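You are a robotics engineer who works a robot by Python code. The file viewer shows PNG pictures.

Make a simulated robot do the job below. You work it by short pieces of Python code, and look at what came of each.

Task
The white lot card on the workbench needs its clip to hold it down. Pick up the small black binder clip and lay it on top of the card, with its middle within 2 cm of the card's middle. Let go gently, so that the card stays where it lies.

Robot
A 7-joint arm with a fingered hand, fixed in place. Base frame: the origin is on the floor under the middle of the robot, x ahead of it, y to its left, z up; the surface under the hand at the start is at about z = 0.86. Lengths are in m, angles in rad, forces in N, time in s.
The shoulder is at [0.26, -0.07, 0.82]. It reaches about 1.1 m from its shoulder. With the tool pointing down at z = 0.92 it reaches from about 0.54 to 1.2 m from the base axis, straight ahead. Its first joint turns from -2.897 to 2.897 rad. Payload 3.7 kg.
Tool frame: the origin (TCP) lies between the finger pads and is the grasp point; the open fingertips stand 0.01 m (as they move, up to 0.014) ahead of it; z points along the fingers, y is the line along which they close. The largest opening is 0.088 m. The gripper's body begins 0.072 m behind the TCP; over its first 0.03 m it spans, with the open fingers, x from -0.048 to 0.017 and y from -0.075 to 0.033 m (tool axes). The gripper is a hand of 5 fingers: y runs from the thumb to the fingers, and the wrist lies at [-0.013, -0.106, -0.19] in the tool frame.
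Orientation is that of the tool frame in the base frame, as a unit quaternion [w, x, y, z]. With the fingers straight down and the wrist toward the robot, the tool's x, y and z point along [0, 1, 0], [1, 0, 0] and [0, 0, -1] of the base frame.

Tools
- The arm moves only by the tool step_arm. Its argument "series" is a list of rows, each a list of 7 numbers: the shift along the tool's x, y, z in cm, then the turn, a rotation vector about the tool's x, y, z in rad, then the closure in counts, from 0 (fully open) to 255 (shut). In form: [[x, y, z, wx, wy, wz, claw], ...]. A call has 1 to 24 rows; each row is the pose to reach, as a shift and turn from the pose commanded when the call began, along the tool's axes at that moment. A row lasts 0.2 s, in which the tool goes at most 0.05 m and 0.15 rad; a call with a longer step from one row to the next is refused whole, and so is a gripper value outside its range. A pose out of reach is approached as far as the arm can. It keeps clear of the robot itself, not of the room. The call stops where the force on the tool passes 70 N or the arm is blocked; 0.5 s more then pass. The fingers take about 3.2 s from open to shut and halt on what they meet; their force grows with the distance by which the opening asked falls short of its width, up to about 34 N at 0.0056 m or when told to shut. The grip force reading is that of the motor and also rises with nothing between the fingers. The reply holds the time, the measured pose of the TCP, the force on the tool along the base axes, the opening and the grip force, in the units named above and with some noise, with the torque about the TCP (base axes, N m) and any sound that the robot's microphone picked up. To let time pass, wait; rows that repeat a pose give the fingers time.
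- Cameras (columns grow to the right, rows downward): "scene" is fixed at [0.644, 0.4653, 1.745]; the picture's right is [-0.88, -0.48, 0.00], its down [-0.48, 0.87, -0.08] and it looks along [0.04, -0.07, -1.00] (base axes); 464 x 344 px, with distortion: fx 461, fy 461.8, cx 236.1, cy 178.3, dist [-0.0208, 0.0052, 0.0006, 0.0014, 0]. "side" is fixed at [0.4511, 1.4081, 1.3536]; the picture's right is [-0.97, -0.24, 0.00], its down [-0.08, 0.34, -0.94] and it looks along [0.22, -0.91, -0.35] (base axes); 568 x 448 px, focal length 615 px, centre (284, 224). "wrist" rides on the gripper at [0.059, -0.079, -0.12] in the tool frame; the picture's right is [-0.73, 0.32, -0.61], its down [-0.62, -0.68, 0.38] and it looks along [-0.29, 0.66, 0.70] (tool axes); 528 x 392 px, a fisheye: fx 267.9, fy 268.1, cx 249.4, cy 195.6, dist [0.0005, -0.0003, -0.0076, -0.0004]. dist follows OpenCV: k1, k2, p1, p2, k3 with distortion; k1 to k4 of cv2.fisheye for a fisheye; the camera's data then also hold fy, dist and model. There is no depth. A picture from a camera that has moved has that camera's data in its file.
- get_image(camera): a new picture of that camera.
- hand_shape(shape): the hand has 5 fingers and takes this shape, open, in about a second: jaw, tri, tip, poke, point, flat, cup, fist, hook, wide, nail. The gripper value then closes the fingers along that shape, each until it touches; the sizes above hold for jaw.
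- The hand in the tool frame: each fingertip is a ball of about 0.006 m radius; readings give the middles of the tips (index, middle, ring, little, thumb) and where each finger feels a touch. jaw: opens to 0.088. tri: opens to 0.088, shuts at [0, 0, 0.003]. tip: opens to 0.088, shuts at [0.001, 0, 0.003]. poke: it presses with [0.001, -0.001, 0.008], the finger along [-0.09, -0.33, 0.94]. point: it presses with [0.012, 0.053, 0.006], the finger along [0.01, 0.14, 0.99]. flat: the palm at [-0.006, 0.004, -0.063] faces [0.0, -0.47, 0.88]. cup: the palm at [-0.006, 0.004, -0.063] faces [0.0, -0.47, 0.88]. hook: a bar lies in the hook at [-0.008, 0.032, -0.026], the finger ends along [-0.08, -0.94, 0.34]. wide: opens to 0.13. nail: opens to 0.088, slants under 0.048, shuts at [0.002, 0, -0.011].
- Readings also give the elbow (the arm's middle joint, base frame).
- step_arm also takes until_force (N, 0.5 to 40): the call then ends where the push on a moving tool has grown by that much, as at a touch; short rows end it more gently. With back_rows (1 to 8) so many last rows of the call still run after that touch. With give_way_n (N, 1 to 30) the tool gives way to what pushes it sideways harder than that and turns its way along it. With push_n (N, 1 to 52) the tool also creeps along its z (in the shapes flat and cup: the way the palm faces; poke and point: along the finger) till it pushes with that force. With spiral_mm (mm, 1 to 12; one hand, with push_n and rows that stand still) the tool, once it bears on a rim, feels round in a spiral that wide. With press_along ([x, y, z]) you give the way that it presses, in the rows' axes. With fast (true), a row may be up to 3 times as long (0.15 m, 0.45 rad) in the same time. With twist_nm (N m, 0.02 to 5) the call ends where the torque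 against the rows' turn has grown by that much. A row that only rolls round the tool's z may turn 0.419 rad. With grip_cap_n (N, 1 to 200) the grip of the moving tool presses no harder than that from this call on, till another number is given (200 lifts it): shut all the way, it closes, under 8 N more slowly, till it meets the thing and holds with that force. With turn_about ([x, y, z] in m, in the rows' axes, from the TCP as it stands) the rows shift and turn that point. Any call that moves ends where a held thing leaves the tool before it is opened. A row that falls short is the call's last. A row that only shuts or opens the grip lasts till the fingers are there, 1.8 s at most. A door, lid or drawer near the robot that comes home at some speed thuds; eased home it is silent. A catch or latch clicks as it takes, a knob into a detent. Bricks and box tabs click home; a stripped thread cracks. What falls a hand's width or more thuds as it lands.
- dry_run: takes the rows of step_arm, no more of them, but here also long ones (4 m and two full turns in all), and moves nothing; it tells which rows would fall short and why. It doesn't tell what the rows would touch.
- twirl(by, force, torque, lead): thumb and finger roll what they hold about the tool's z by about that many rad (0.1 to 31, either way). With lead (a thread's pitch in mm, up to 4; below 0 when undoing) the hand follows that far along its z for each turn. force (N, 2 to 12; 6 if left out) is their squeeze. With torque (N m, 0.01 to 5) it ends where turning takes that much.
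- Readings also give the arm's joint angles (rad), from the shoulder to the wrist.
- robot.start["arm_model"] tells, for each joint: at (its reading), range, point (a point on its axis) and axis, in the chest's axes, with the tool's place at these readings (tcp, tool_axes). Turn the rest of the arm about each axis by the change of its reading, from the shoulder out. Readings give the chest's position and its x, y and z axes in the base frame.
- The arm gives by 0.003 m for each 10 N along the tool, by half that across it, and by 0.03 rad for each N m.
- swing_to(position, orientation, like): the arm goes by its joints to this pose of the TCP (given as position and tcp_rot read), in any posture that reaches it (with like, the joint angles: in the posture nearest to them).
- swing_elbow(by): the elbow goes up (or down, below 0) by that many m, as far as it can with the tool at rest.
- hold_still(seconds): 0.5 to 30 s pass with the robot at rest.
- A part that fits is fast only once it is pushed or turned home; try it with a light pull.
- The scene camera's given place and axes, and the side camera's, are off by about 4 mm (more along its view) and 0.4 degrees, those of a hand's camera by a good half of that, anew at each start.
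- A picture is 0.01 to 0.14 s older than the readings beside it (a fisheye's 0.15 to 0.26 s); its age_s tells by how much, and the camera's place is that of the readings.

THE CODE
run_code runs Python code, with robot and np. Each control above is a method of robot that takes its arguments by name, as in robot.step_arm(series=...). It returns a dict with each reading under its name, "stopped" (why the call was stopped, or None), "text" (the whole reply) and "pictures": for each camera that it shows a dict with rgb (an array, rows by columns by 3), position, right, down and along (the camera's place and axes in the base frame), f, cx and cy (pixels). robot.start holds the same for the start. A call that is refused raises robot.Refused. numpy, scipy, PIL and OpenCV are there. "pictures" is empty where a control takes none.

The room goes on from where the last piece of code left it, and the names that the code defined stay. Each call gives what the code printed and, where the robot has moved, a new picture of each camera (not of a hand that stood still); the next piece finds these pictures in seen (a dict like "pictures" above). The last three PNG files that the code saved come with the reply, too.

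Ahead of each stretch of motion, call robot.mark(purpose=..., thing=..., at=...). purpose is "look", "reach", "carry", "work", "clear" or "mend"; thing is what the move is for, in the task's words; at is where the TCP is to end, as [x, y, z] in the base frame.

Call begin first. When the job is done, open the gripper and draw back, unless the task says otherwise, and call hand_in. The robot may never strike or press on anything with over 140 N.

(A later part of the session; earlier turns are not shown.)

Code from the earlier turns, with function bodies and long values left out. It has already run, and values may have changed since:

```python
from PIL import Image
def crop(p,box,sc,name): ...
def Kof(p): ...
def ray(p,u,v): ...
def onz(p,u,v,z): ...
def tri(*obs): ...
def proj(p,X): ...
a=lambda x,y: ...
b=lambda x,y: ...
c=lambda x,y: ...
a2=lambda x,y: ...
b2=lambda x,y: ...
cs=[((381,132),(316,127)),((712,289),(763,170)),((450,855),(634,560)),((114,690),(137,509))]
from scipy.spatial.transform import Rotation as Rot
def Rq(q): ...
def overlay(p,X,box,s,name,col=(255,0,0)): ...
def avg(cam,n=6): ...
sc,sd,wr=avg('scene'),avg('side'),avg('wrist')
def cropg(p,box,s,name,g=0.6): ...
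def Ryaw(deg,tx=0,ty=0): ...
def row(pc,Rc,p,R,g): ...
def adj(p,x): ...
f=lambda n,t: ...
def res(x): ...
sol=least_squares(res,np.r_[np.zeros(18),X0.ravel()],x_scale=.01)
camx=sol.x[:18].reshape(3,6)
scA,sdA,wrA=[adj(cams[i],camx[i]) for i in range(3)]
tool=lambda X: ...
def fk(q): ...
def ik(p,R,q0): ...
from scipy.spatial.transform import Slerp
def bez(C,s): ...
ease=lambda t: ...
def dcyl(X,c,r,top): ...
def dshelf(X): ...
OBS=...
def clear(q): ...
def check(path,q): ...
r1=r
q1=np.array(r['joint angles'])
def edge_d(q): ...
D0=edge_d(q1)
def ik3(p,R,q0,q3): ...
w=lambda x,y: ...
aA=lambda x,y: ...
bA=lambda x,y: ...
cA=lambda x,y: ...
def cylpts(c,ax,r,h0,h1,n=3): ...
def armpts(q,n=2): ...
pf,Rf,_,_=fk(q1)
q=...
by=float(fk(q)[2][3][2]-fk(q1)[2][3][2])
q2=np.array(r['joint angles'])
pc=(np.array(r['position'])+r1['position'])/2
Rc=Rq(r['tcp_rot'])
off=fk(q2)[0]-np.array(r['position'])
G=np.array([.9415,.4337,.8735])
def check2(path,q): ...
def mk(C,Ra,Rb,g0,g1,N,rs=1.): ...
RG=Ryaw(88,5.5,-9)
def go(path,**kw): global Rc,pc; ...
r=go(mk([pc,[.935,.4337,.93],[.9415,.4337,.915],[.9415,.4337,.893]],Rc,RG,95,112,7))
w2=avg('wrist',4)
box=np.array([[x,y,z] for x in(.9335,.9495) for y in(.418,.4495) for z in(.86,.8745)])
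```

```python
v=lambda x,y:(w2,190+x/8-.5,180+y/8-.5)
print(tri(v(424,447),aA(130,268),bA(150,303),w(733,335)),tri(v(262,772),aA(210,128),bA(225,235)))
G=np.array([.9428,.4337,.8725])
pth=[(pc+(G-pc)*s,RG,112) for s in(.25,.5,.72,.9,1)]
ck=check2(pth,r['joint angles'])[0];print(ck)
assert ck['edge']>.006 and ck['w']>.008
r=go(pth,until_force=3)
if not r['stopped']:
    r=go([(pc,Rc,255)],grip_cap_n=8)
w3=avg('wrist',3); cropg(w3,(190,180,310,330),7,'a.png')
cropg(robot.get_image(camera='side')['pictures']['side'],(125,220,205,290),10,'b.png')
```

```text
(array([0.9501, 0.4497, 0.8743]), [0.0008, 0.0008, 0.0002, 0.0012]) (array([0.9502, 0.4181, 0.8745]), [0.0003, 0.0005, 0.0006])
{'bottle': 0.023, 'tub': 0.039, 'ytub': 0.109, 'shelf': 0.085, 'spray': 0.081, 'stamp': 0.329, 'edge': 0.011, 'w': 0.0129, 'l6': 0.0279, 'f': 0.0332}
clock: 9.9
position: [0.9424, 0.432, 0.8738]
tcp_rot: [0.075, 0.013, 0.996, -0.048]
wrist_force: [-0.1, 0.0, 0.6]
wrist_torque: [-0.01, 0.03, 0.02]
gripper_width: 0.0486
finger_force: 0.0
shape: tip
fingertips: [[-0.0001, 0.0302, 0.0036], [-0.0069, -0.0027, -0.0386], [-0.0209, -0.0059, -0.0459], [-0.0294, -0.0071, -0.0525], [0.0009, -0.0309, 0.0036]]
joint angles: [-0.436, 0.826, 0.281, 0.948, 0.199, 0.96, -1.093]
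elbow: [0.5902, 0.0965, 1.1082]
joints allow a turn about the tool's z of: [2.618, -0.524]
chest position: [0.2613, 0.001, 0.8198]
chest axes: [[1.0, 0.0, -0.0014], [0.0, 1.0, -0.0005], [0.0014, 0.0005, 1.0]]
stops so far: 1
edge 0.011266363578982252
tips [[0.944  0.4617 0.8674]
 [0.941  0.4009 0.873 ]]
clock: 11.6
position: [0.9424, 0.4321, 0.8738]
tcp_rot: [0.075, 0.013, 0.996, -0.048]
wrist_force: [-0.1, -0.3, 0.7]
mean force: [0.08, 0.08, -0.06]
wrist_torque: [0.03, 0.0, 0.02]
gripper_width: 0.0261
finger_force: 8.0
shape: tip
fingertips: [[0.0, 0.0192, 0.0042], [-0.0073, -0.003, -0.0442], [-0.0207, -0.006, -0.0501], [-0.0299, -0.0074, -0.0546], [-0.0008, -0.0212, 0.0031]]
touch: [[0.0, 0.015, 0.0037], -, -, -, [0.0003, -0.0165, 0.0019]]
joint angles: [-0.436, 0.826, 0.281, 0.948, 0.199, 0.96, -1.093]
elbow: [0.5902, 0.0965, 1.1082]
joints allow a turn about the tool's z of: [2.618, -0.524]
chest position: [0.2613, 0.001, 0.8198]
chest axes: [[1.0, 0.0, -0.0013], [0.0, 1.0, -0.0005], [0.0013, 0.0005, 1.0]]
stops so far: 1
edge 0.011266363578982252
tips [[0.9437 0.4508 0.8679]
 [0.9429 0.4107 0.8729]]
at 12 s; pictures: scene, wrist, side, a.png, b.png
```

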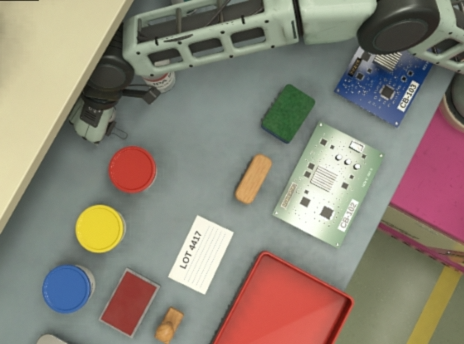

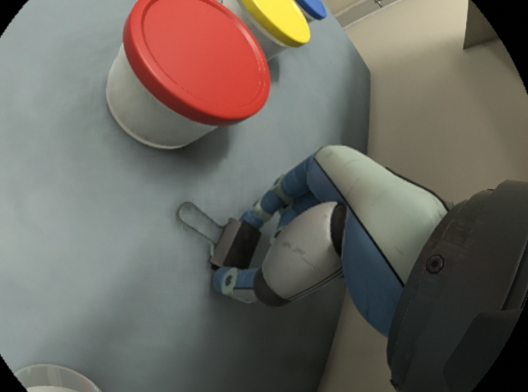

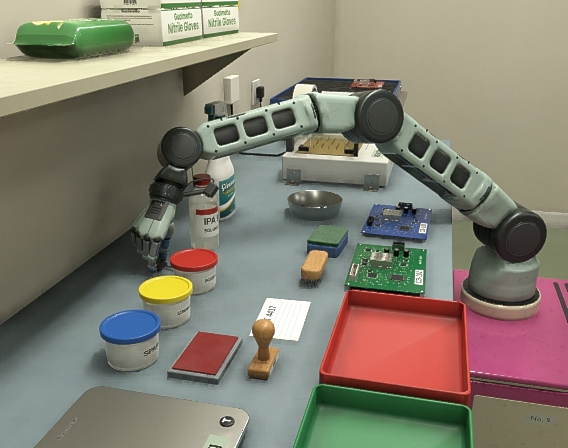

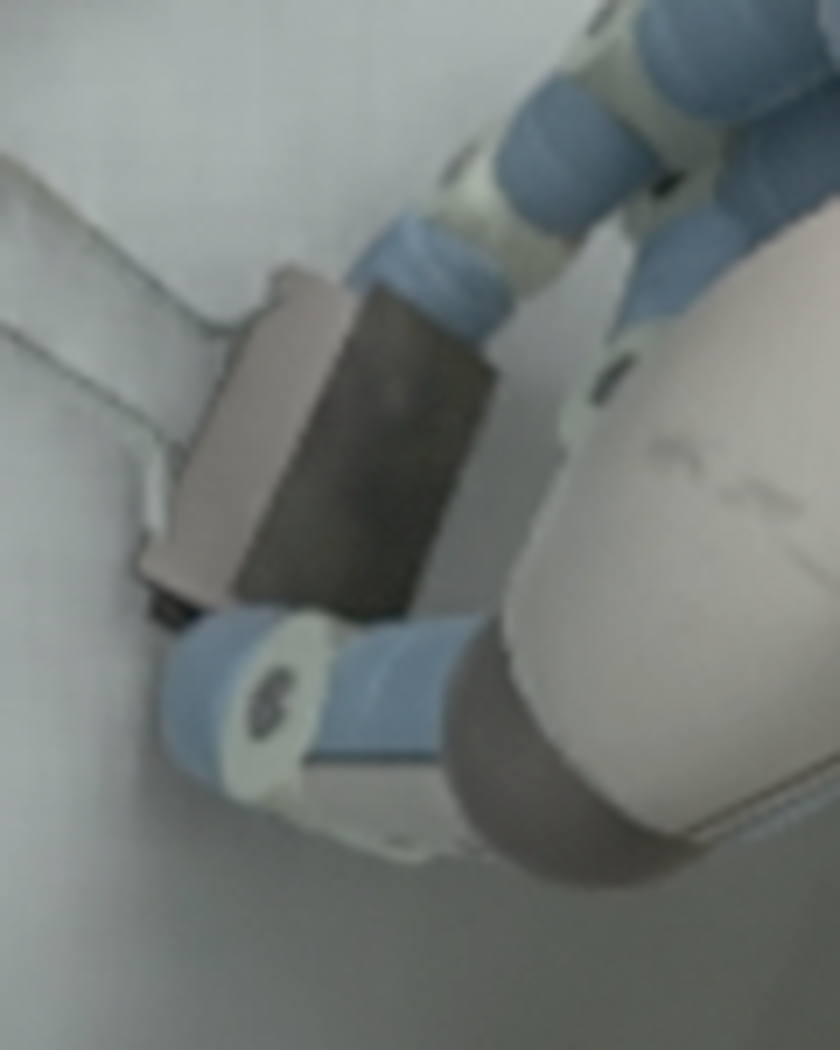

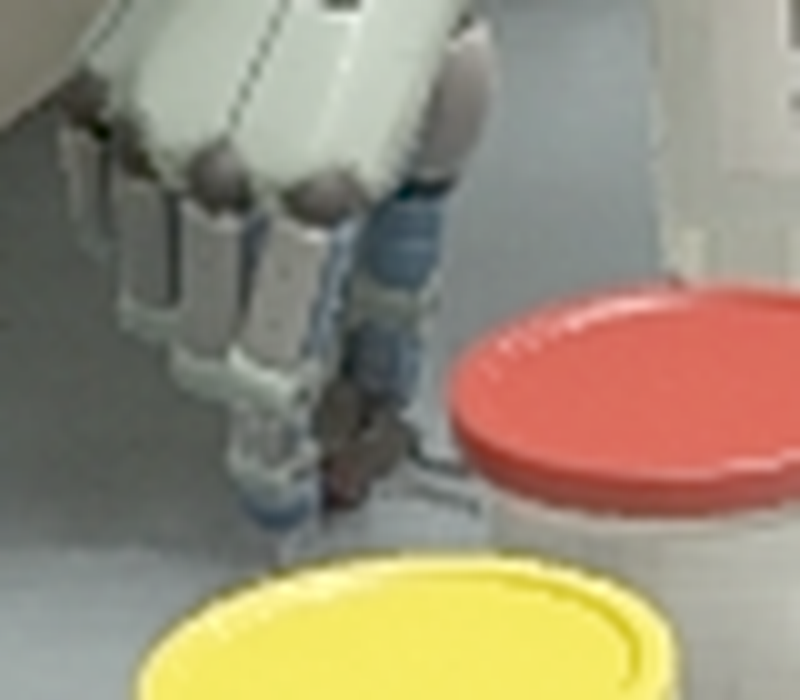

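```python
rg=r
card=sol.x[18:].reshape(-1,3)[:4]; cm=card.mean(0); print(cm)
T=np.array([cm[0]+.010,cm[1]+.001,.8735])
pth=mk([pc,[.945,.434,.965],[.93,.43,.975],[.78,.44,.975],[T[0],T[1]-.005,.99],[T[0],T[1],.892]],RG,RG,255,255,20)
ck,qe=check2(pth,r['joint angles']);print(ck,qe)
print(np.array([p for p,_,_ in pth]))
print('handle-tub',min(OBS['tub'](p+[-dx,.008,-.014]) for p,_,_ in pth for dx in(0,.02,.044)))
dr=robot.dry_run(series=[row(pc,Rc,*w_) for w_ in pth])['text'];print(dr)
assert ck['edge']>.006 and ck['shelf']>.012 and ck['w']>.008 and dr.startswith('every')
robot.mark(purpose="carry",thing="small black binder clip to the white lot card",at=list(T))
r=go(pth)
w4=avg('wrist',3); cropg(w4,(190,180,310,330),7,'a.png')
overlay(w4,np.vstack([card,cm]),(0,0,528,392),2,'b.png')
cropg(robot.get_image(camera='side')['pictures']['side'],(235,260,325,350),10,'c.png',1)
```

```text
[0.6675 0.5599 0.861 ]
{'bottle': 0.024, 'tub': 0.033, 'ytub': 0.06, 'shelf': 0.006, 'spray': 0.081, 'stamp': 0.062, 'edge': 0.0111, 'w': 0.0162, 'l6': 0.0281, 'f': 0.0361} [-0.7823  0.5403  0.2402  1.4079  0.0989  0.6701 -0.7001]
[[0.9429 0.4337 0.8758]
 [0.9429 0.4337 0.8848]
 [0.9426 0.4337 0.8977]
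 [0.9409 0.4336 0.9125]
 [0.9367 0.4338 0.9272]
 [0.9283 0.4345 0.9406]
 [0.9146 0.4364 0.9518]
 [0.8947 0.4405 0.9605]
 [0.8689 0.4473 0.9665]
 [0.8385 0.4576 0.97  ]
 [0.8057 0.4713 0.9709]
 [0.7731 0.4876 0.9691]
 [0.7433 0.5052 0.9643]
 [0.7186 0.5224 0.9564]
 [0.7001 0.5373 0.9454]
 [0.6879 0.5485 0.9321]
 [0.6812 0.5557 0.9179]
 [0.6783 0.5593 0.9049]
 [0.6776 0.5606 0.8955]
 [0.6775 0.5609 0.892 ]]
handle-tub 0.014163391096153775
every row is in reach
fingertips at the last pose, as now bent (base frame): [[0.678, 0.579, 0.888], [0.677, 0.562, 0.938], [0.69, 0.559, 0.947], [0.698, 0.558, 0.953], [0.677, 0.539, 0.893]]
Traceback (most recent call last):
  File "code15", line 10, in <module>
    assert ck['edge']>.006 and ck['shelf']>.012 and ck['w']>.008 and dr.startswith('every')
           ^^^^^^^^^^^^^^^^^^^^^^^^^^^^^^^^^^^^^^^^^^^^^^^^^^^^^^^^^^^^^^^^^^^^^^^^^^^^^^^^
AssertionError
at 12 s; pictures: scene, wrist, side
```

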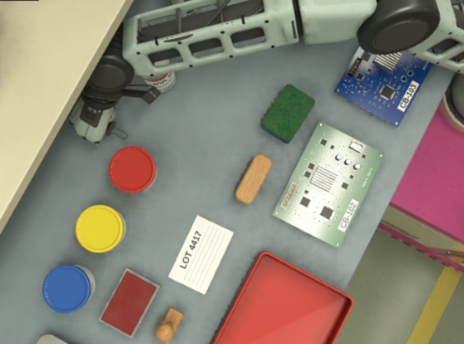

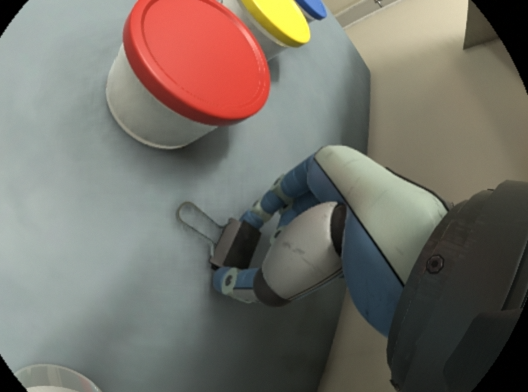

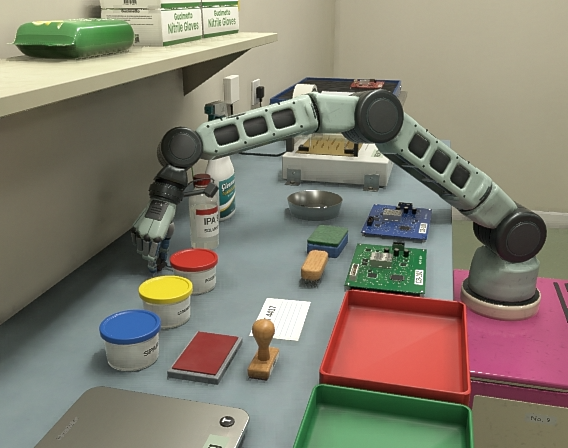

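```python
pth=mk([pc,[.945,.434,.975],[.95,.43,.96],[.78,.43,.945],[T[0],T[1]-.005,.975],[T[0],T[1],.892]],RG,RG,255,255,20)
ck,qe=check2(pth,r['joint angles']);print(ck,qe,max(p[2] for p,_,_ in pth))
ht=min(OBS['tub'](p+[-dx,.008,-.014]) for p,_,_ in pth for dx in(0,.02,.044));print('handle-tub',ht)
assert ck['edge']>.006 and ck['shelf']>.012 and ck['w']>.008 and ht>.012
robot.mark(purpose="carry",thing="small black binder clip to the white lot card",at=list(T))
r=go(pth)
w4=avg('wrist',3); cropg(w4,(190,180,310,330),7,'a.png')
overlay(w4,np.vstack([card,cm]),(0,0,528,392),2,'b.png')
cropg(robot.get_image(camera='side')['pictures']['side'],(235,260,325,350),10,'c.png',1)
```

```text
{'bottle': 0.024, 'tub': 0.028, 'ytub': 0.047, 'shelf': 0.018, 'spray': 0.081, 'stamp': 0.062, 'edge': 0.0111, 'w': 0.0165, 'l6': 0.0281, 'f': 0.0364} [-0.7843  0.54    0.2371  1.4079  0.1016  0.6702 -0.702 ] 0.955140625
handle-tub 0.016650887332418592
clock: 16.0
position: [0.6774, 0.5597, 0.8936]
tcp_rot: [0.075, 0.013, 0.996, -0.048]
wrist_force: [0.2, 0.2, 0.2]
wrist_torque: [-0.02, -0.01, 0.01]
gripper_width: 0.0258
finger_force: 8.6
shape: tip
fingertips: [[0.0003, 0.0188, 0.0028], [-0.007, -0.0026, -0.0495], [-0.0213, -0.0047, -0.0538], [-0.0316, -0.0065, -0.0587], [-0.0008, -0.0212, 0.0031]]
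touch: [[-0.0001, 0.0161, 0.0047], -, -, -, [0.0007, -0.0177, 0.0015]]
joint angles: [-0.785, 0.536, 0.236, 1.41, 0.112, 0.674, -0.709]
elbow: [0.4462, 0.1259, 1.2]
joints allow a turn about the tool's z of: [2.793, -1.571]
chest position: [0.2611, 0.0012, 0.8199]
chest axes: [[1.0, 0.0001, -0.0011], [-0.0001, 1.0, -0.0007], [0.0011, 0.0007, 1.0]]
stops so far: 1
edge 0.051997402562295986
tips [[0.6781 0.5781 0.889 ]
 [0.6779 0.5383 0.8927]]
at 16 s; pictures: scene, wrist, side, a.png, b.png, c.png
```

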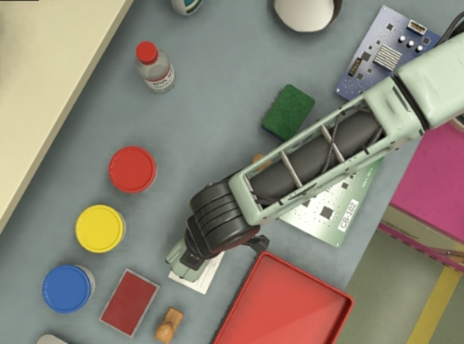

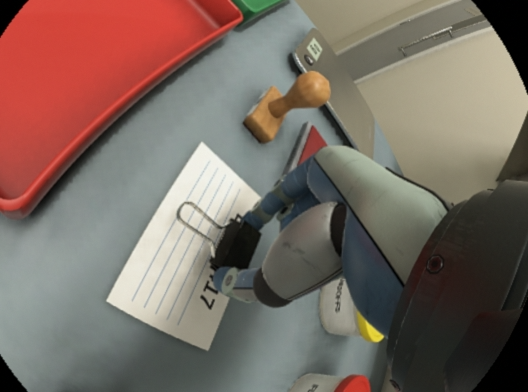

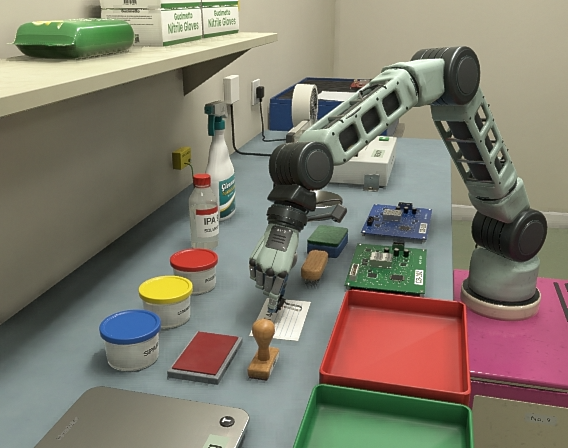

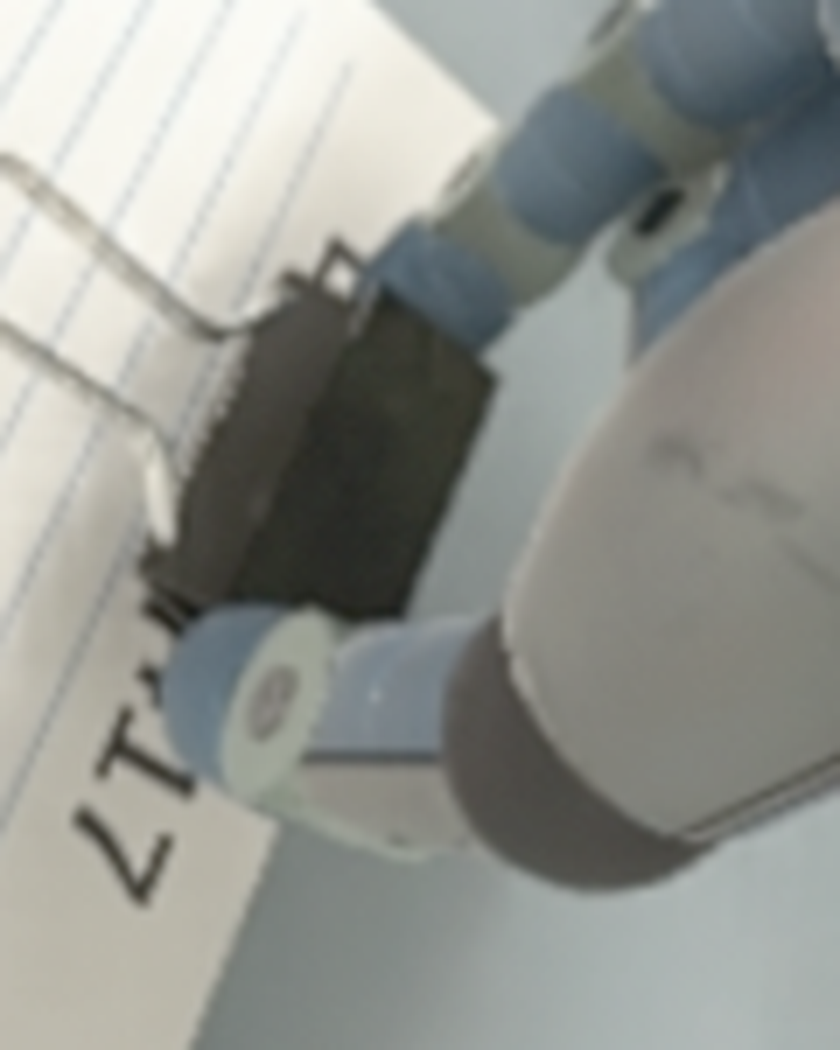

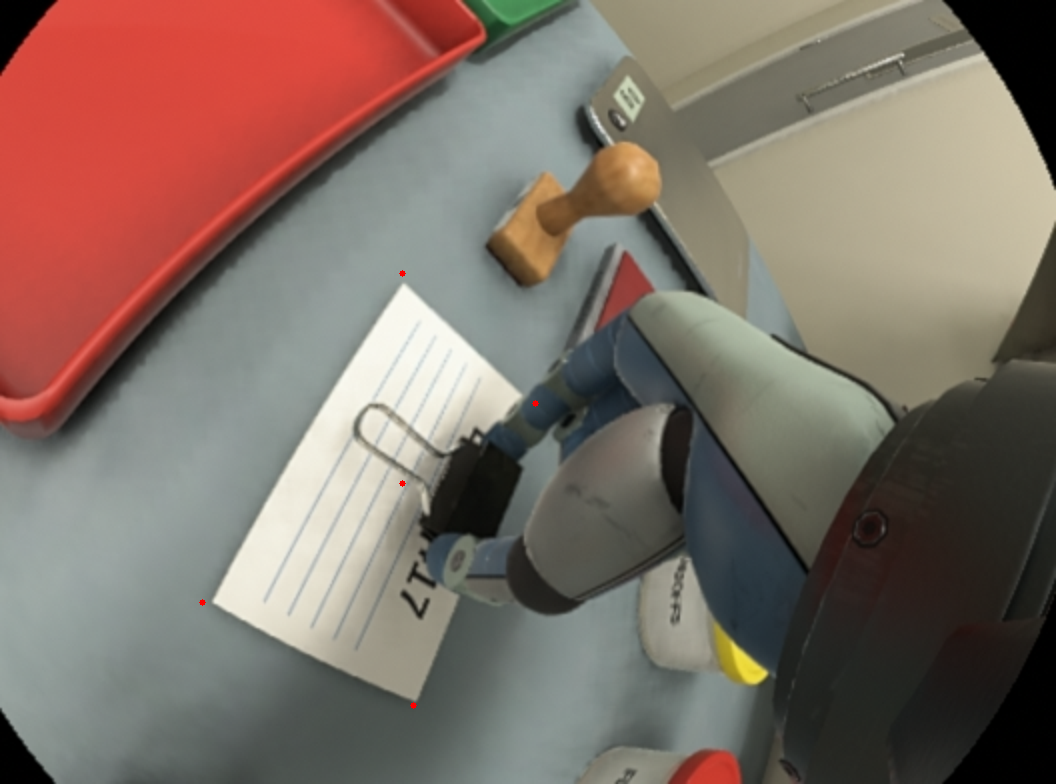

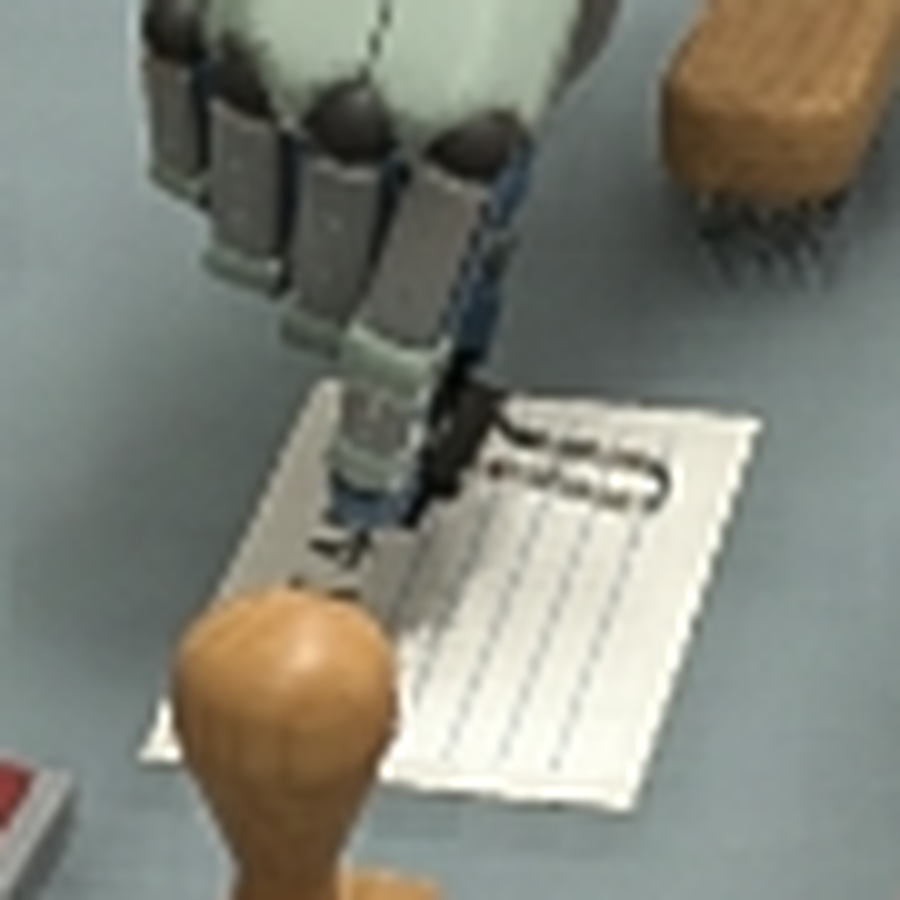

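```python
for uv,i in [((417,702),0),((213,601),1),((404,283),2)]:
    print(tri((w4,uv[0]/2-.5,uv[1]/2-.5),(scA,)+a2(*cs[i][0])[1:],(sdA,)+b2(*cs[i][1])[1:]))
T=np.array([pc[0],pc[1],.8730])
r=go([(pc+(T-pc)*s,RG,255) for s in(.22,.46,.68,.84,.94,1)],until_force=2)
w5=avg('wrist',3); cropg(w5,(160,180,310,330),6,'a.png',.8)
cropg(avg('side',3),(245,280,315,340),14,'c.png',1)
```

```text
(array([0.7096, 0.4983, 0.8613]), [0.0009, 0.001, 0.0002])
(array([0.633 , 0.4942, 0.8613]), [0.0022, 0.0015, 0.001])
(array([0.6261, 0.6215, 0.8606]), [0.0021, 0.0018, 0.0004])
clock: 18.0
position: [0.6773, 0.5604, 0.8756]
tcp_rot: [0.075, 0.013, 0.996, -0.048]
wrist_force: [0.6, -0.2, 0.3]
wrist_torque: [0.05, 0.01, 0.02]
gripper_width: 0.0259
finger_force: 8.0
shape: tip
fingertips: [[0.0003, 0.0188, 0.0028], [-0.007, -0.0026, -0.0495], [-0.0213, -0.0047, -0.0538], [-0.0316, -0.0065, -0.0587], [-0.0008, -0.0212, 0.0031]]
touch: [[0.0005, 0.0148, 0.0034], -, -, -, [-0.0005, -0.0171, 0.0024]]
joint angles: [-0.782, 0.55, 0.239, 1.433, 0.11, 0.637, -0.714]
elbow: [0.4484, 0.1323, 1.1972]
joints allow a turn about the tool's z of: [2.967, -1.745]
chest position: [0.2611, 0.0011, 0.8199]
chest axes: [[1.0, 0.0, -0.0011], [0.0, 1.0, -0.0006], [0.0011, 0.0006, 1.0]]
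stops so far: 1
stopped in row 6: the force on the tool changed by as much as was asked; the commanded pose now lies on the row's line, as far along as the tool got
edge 0.05087538628912304
tips [[0.678  0.5788 0.871 ]
 [0.6778 0.539  0.8747]]
at 18 s; pictures: scene, wrist, side, a.png, c.png
```

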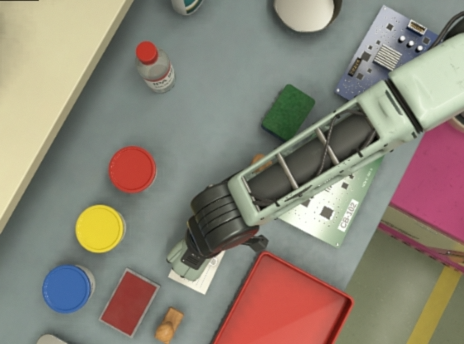

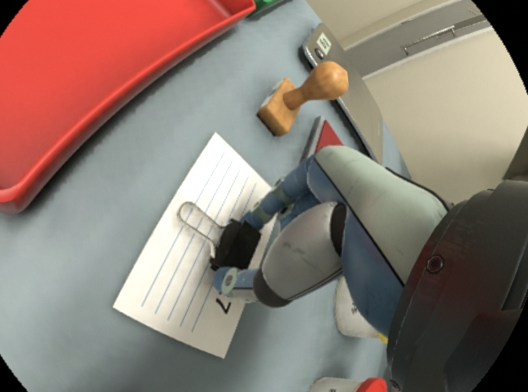

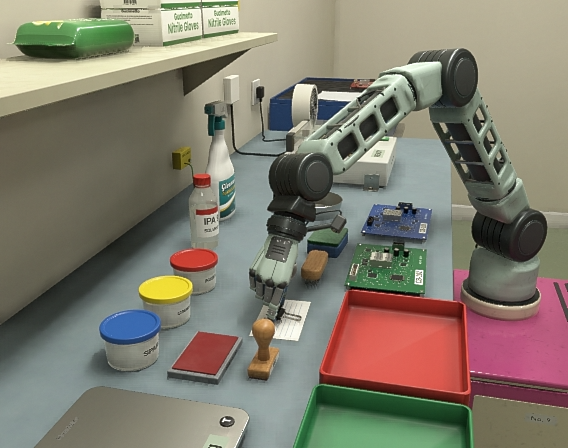

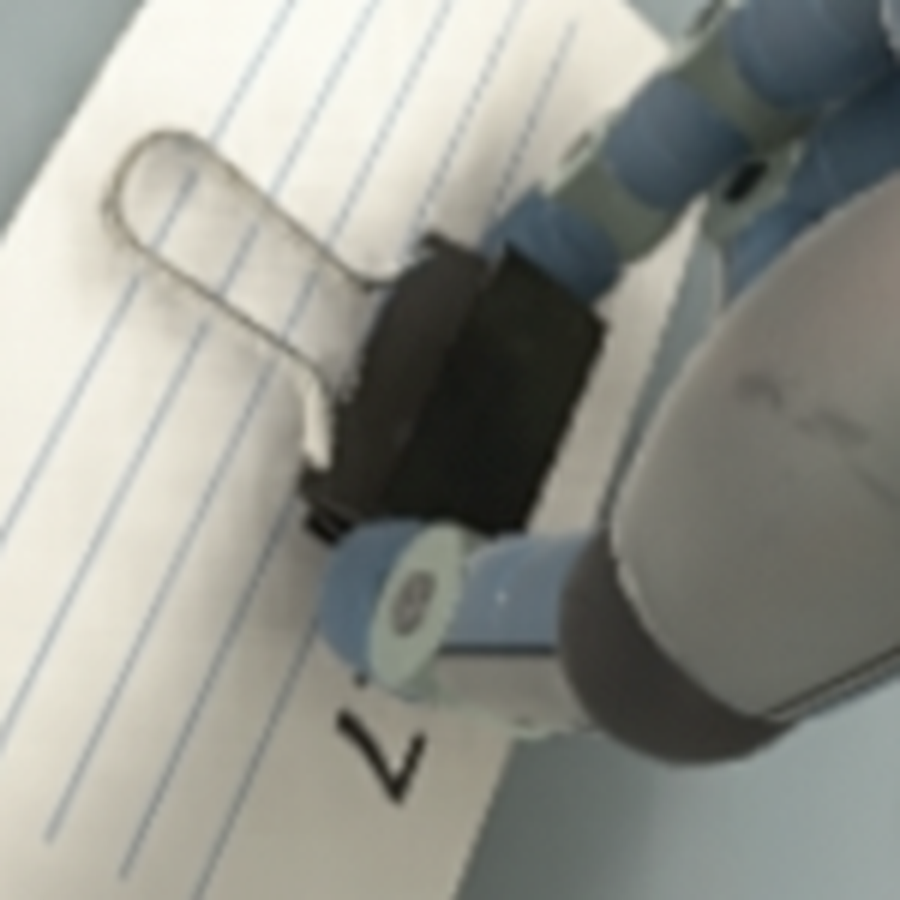

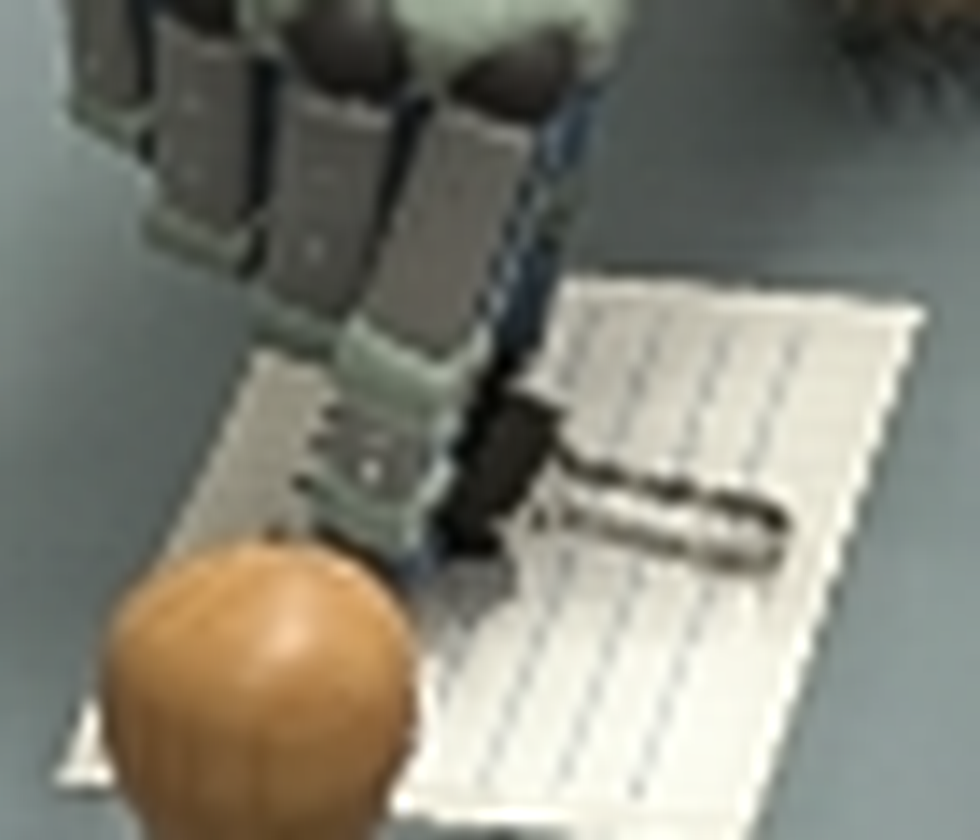

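```python
E=pc+[0,-.03,.125]
pth=[(pc,Rc,g) for g in(172,158,142,126,120)]+mk([pc,pc+[0,0,.05],pc+[0,0,.09],E],Rc,Rc,120,120,9)
pth=[(p,R,g if p[2]<.9 else int(120-90*(p[2]-.9)/.1)) for p,R,g in pth]
print(check2(pth,r['joint angles'])[0])
robot.mark(purpose="clear",thing="small black binder clip",at=list(E))
r=go(pth)
s6=adj(avg('scene',3),camx[0]);d6=adj(avg('side',3),camx[1]);w6=avg('wrist',3)
X=np.vstack([card,cm])
overlay(s6,X,(155,200,250,305),9,'a.png');overlay(d6,X,(235,285,325,355),10,'b.png');overlay(w6,X,(60,160,240,340),5,'c.png')
```

```text
{'bottle': 0.22, 'tub': 0.108, 'ytub': 0.081, 'shelf': 0.134, 'spray': 0.3, 'stamp': 0.062, 'edge': 0.0508, 'w': 0.2429, 'l6': 0.2527, 'f': 0.2532}
clock: 22.4
position: [0.6762, 0.5314, 1.0006]
tcp_rot: [0.076, 0.013, 0.996, -0.049]
wrist_force: [0.0, 0.0, -0.1]
wrist_torque: [0.03, -0.01, 0.0]
gripper_width: 0.0799
finger_force: 0.1
shape: tip
fingertips: [[-0.0001, 0.0452, 0.0033], [-0.0063, -0.0039, -0.0402], [-0.021, -0.0058, -0.046], [-0.0291, -0.0062, -0.0521], [-0.0002, -0.0464, 0.0034]]
joint angles: [-0.747, 0.44, 0.25, 1.302, 0.113, 0.876, -0.698]
elbow: [0.4234, 0.0986, 1.2255]
joints allow a turn about the tool's z of: [2.618, -1.396]
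chest position: [0.2611, 0.0011, 0.8199]
chest axes: [[1.0, 0.0001, -0.0011], [-0.0001, 1.0, -0.0005], [0.0011, 0.0005, 1.0]]
stops so far: 1
edge 0.05755711856185036
tips [[0.6783 0.576  0.993 ]
 [0.6754 0.4849 1.0017]]
at 22 s; pictures: scene, wrist, side, a.png, b.png, c.png
```

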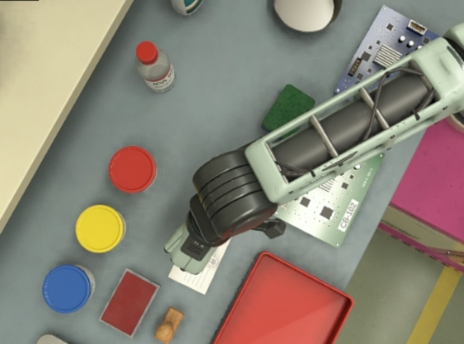

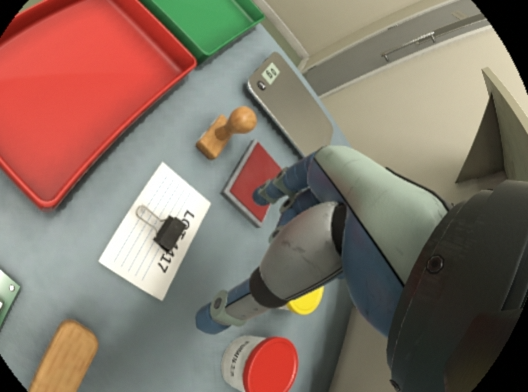

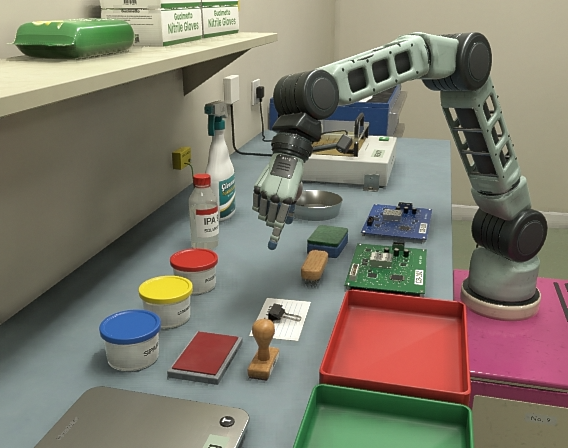

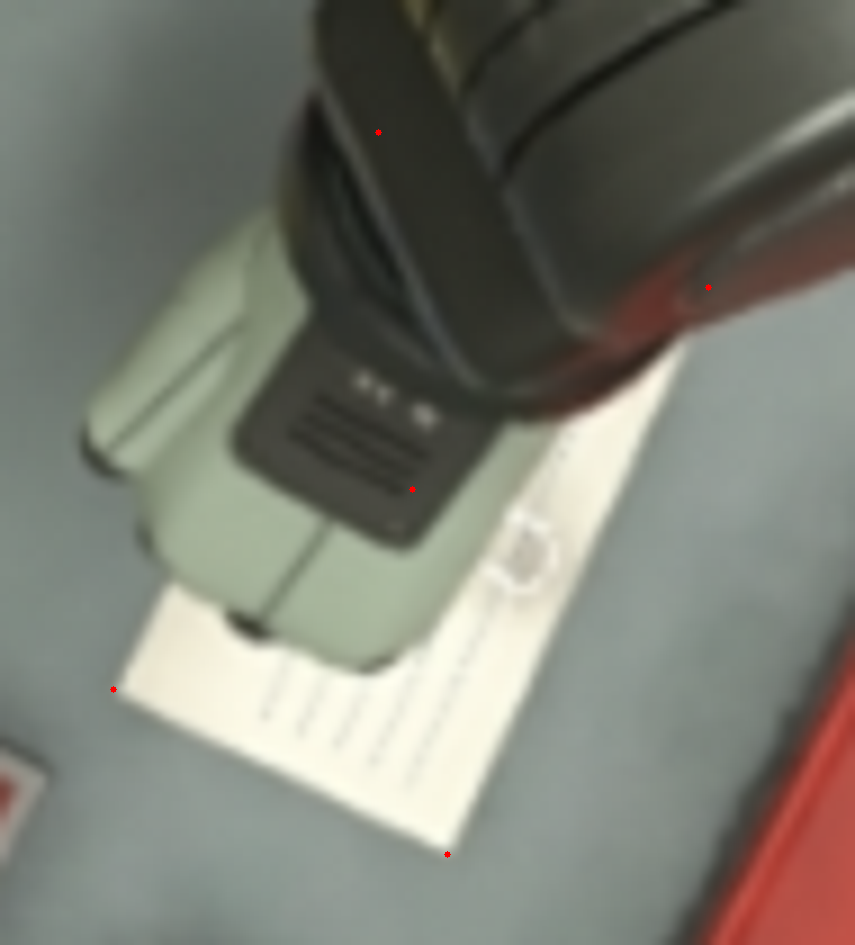

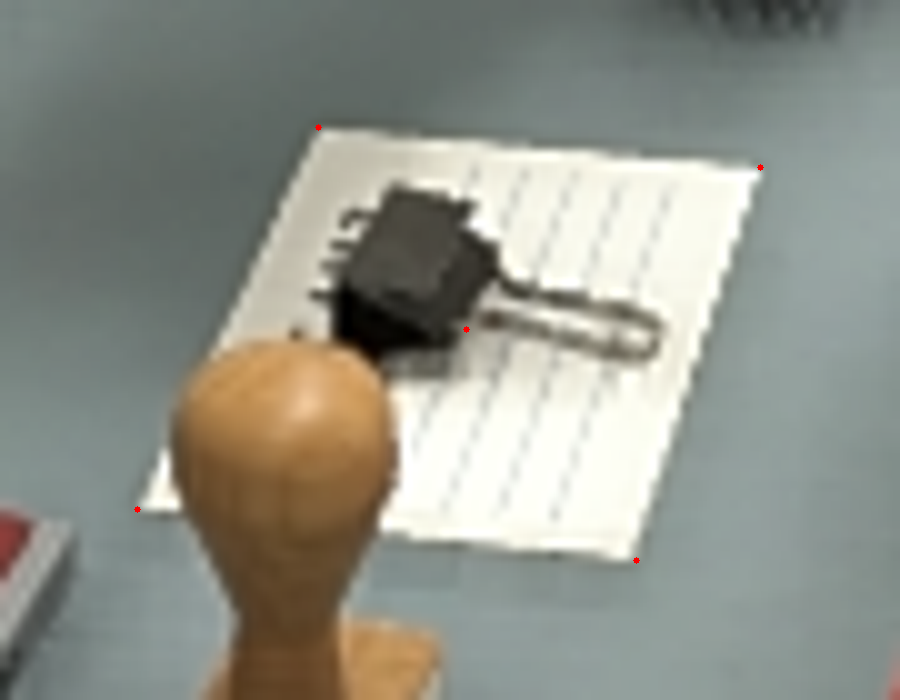

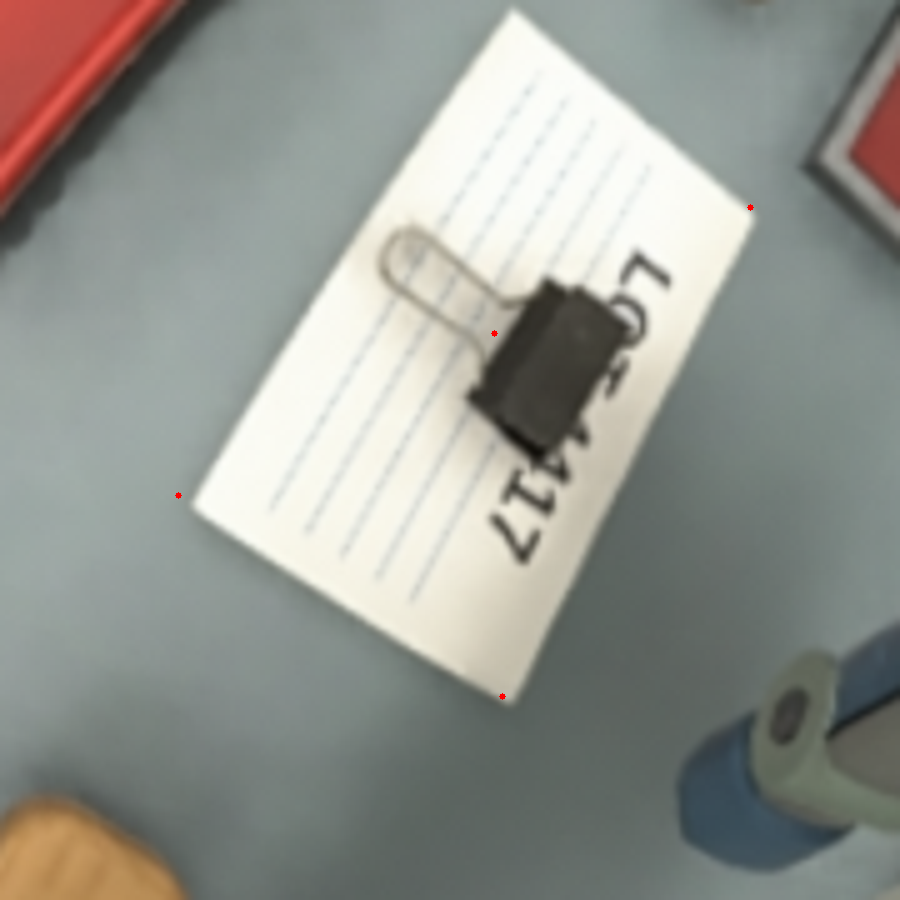

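```python
u=lambda x,y:(w6,60+x/5-.5,160+y/5-.5)
cw=np.mean([onz(*u(*k),.861) for k in[(513,6),(757,214),(512,706),(191,506)]],0)
back=(onz(*u(630,325),.875)+onz(*u(546,453),.875))/2
front=(onz(*u(549,277),.868)+onz(*u(466,398),.868))/2
loop=onz(*u(390,240),.865)
print('card',cw,'body mid off',((back+front)/2-cw)[:2],'overall mid off',((back+loop)/2-cw)[:2])
Image.fromarray(np.hstack([np.abs(d6['rgb'].astype(int)-sd['rgb'])[:344],np.abs(s6['rgb'].astype(int)-sc['rgb'])]).clip(0,85).astype(np.uint8)*3).save('a.png')
```

```text
card [0.6703 0.5594 0.861 ] body mid off [ 0.0071 -0.0007] overall mid off [-0.0083 -0.0005]
at 22 s; pictures: a.png
```

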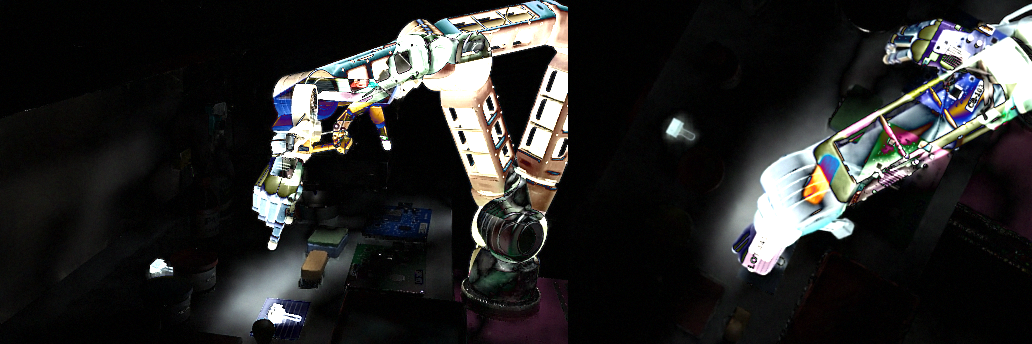

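Request:
hand_in()

```text
Handed in.
```

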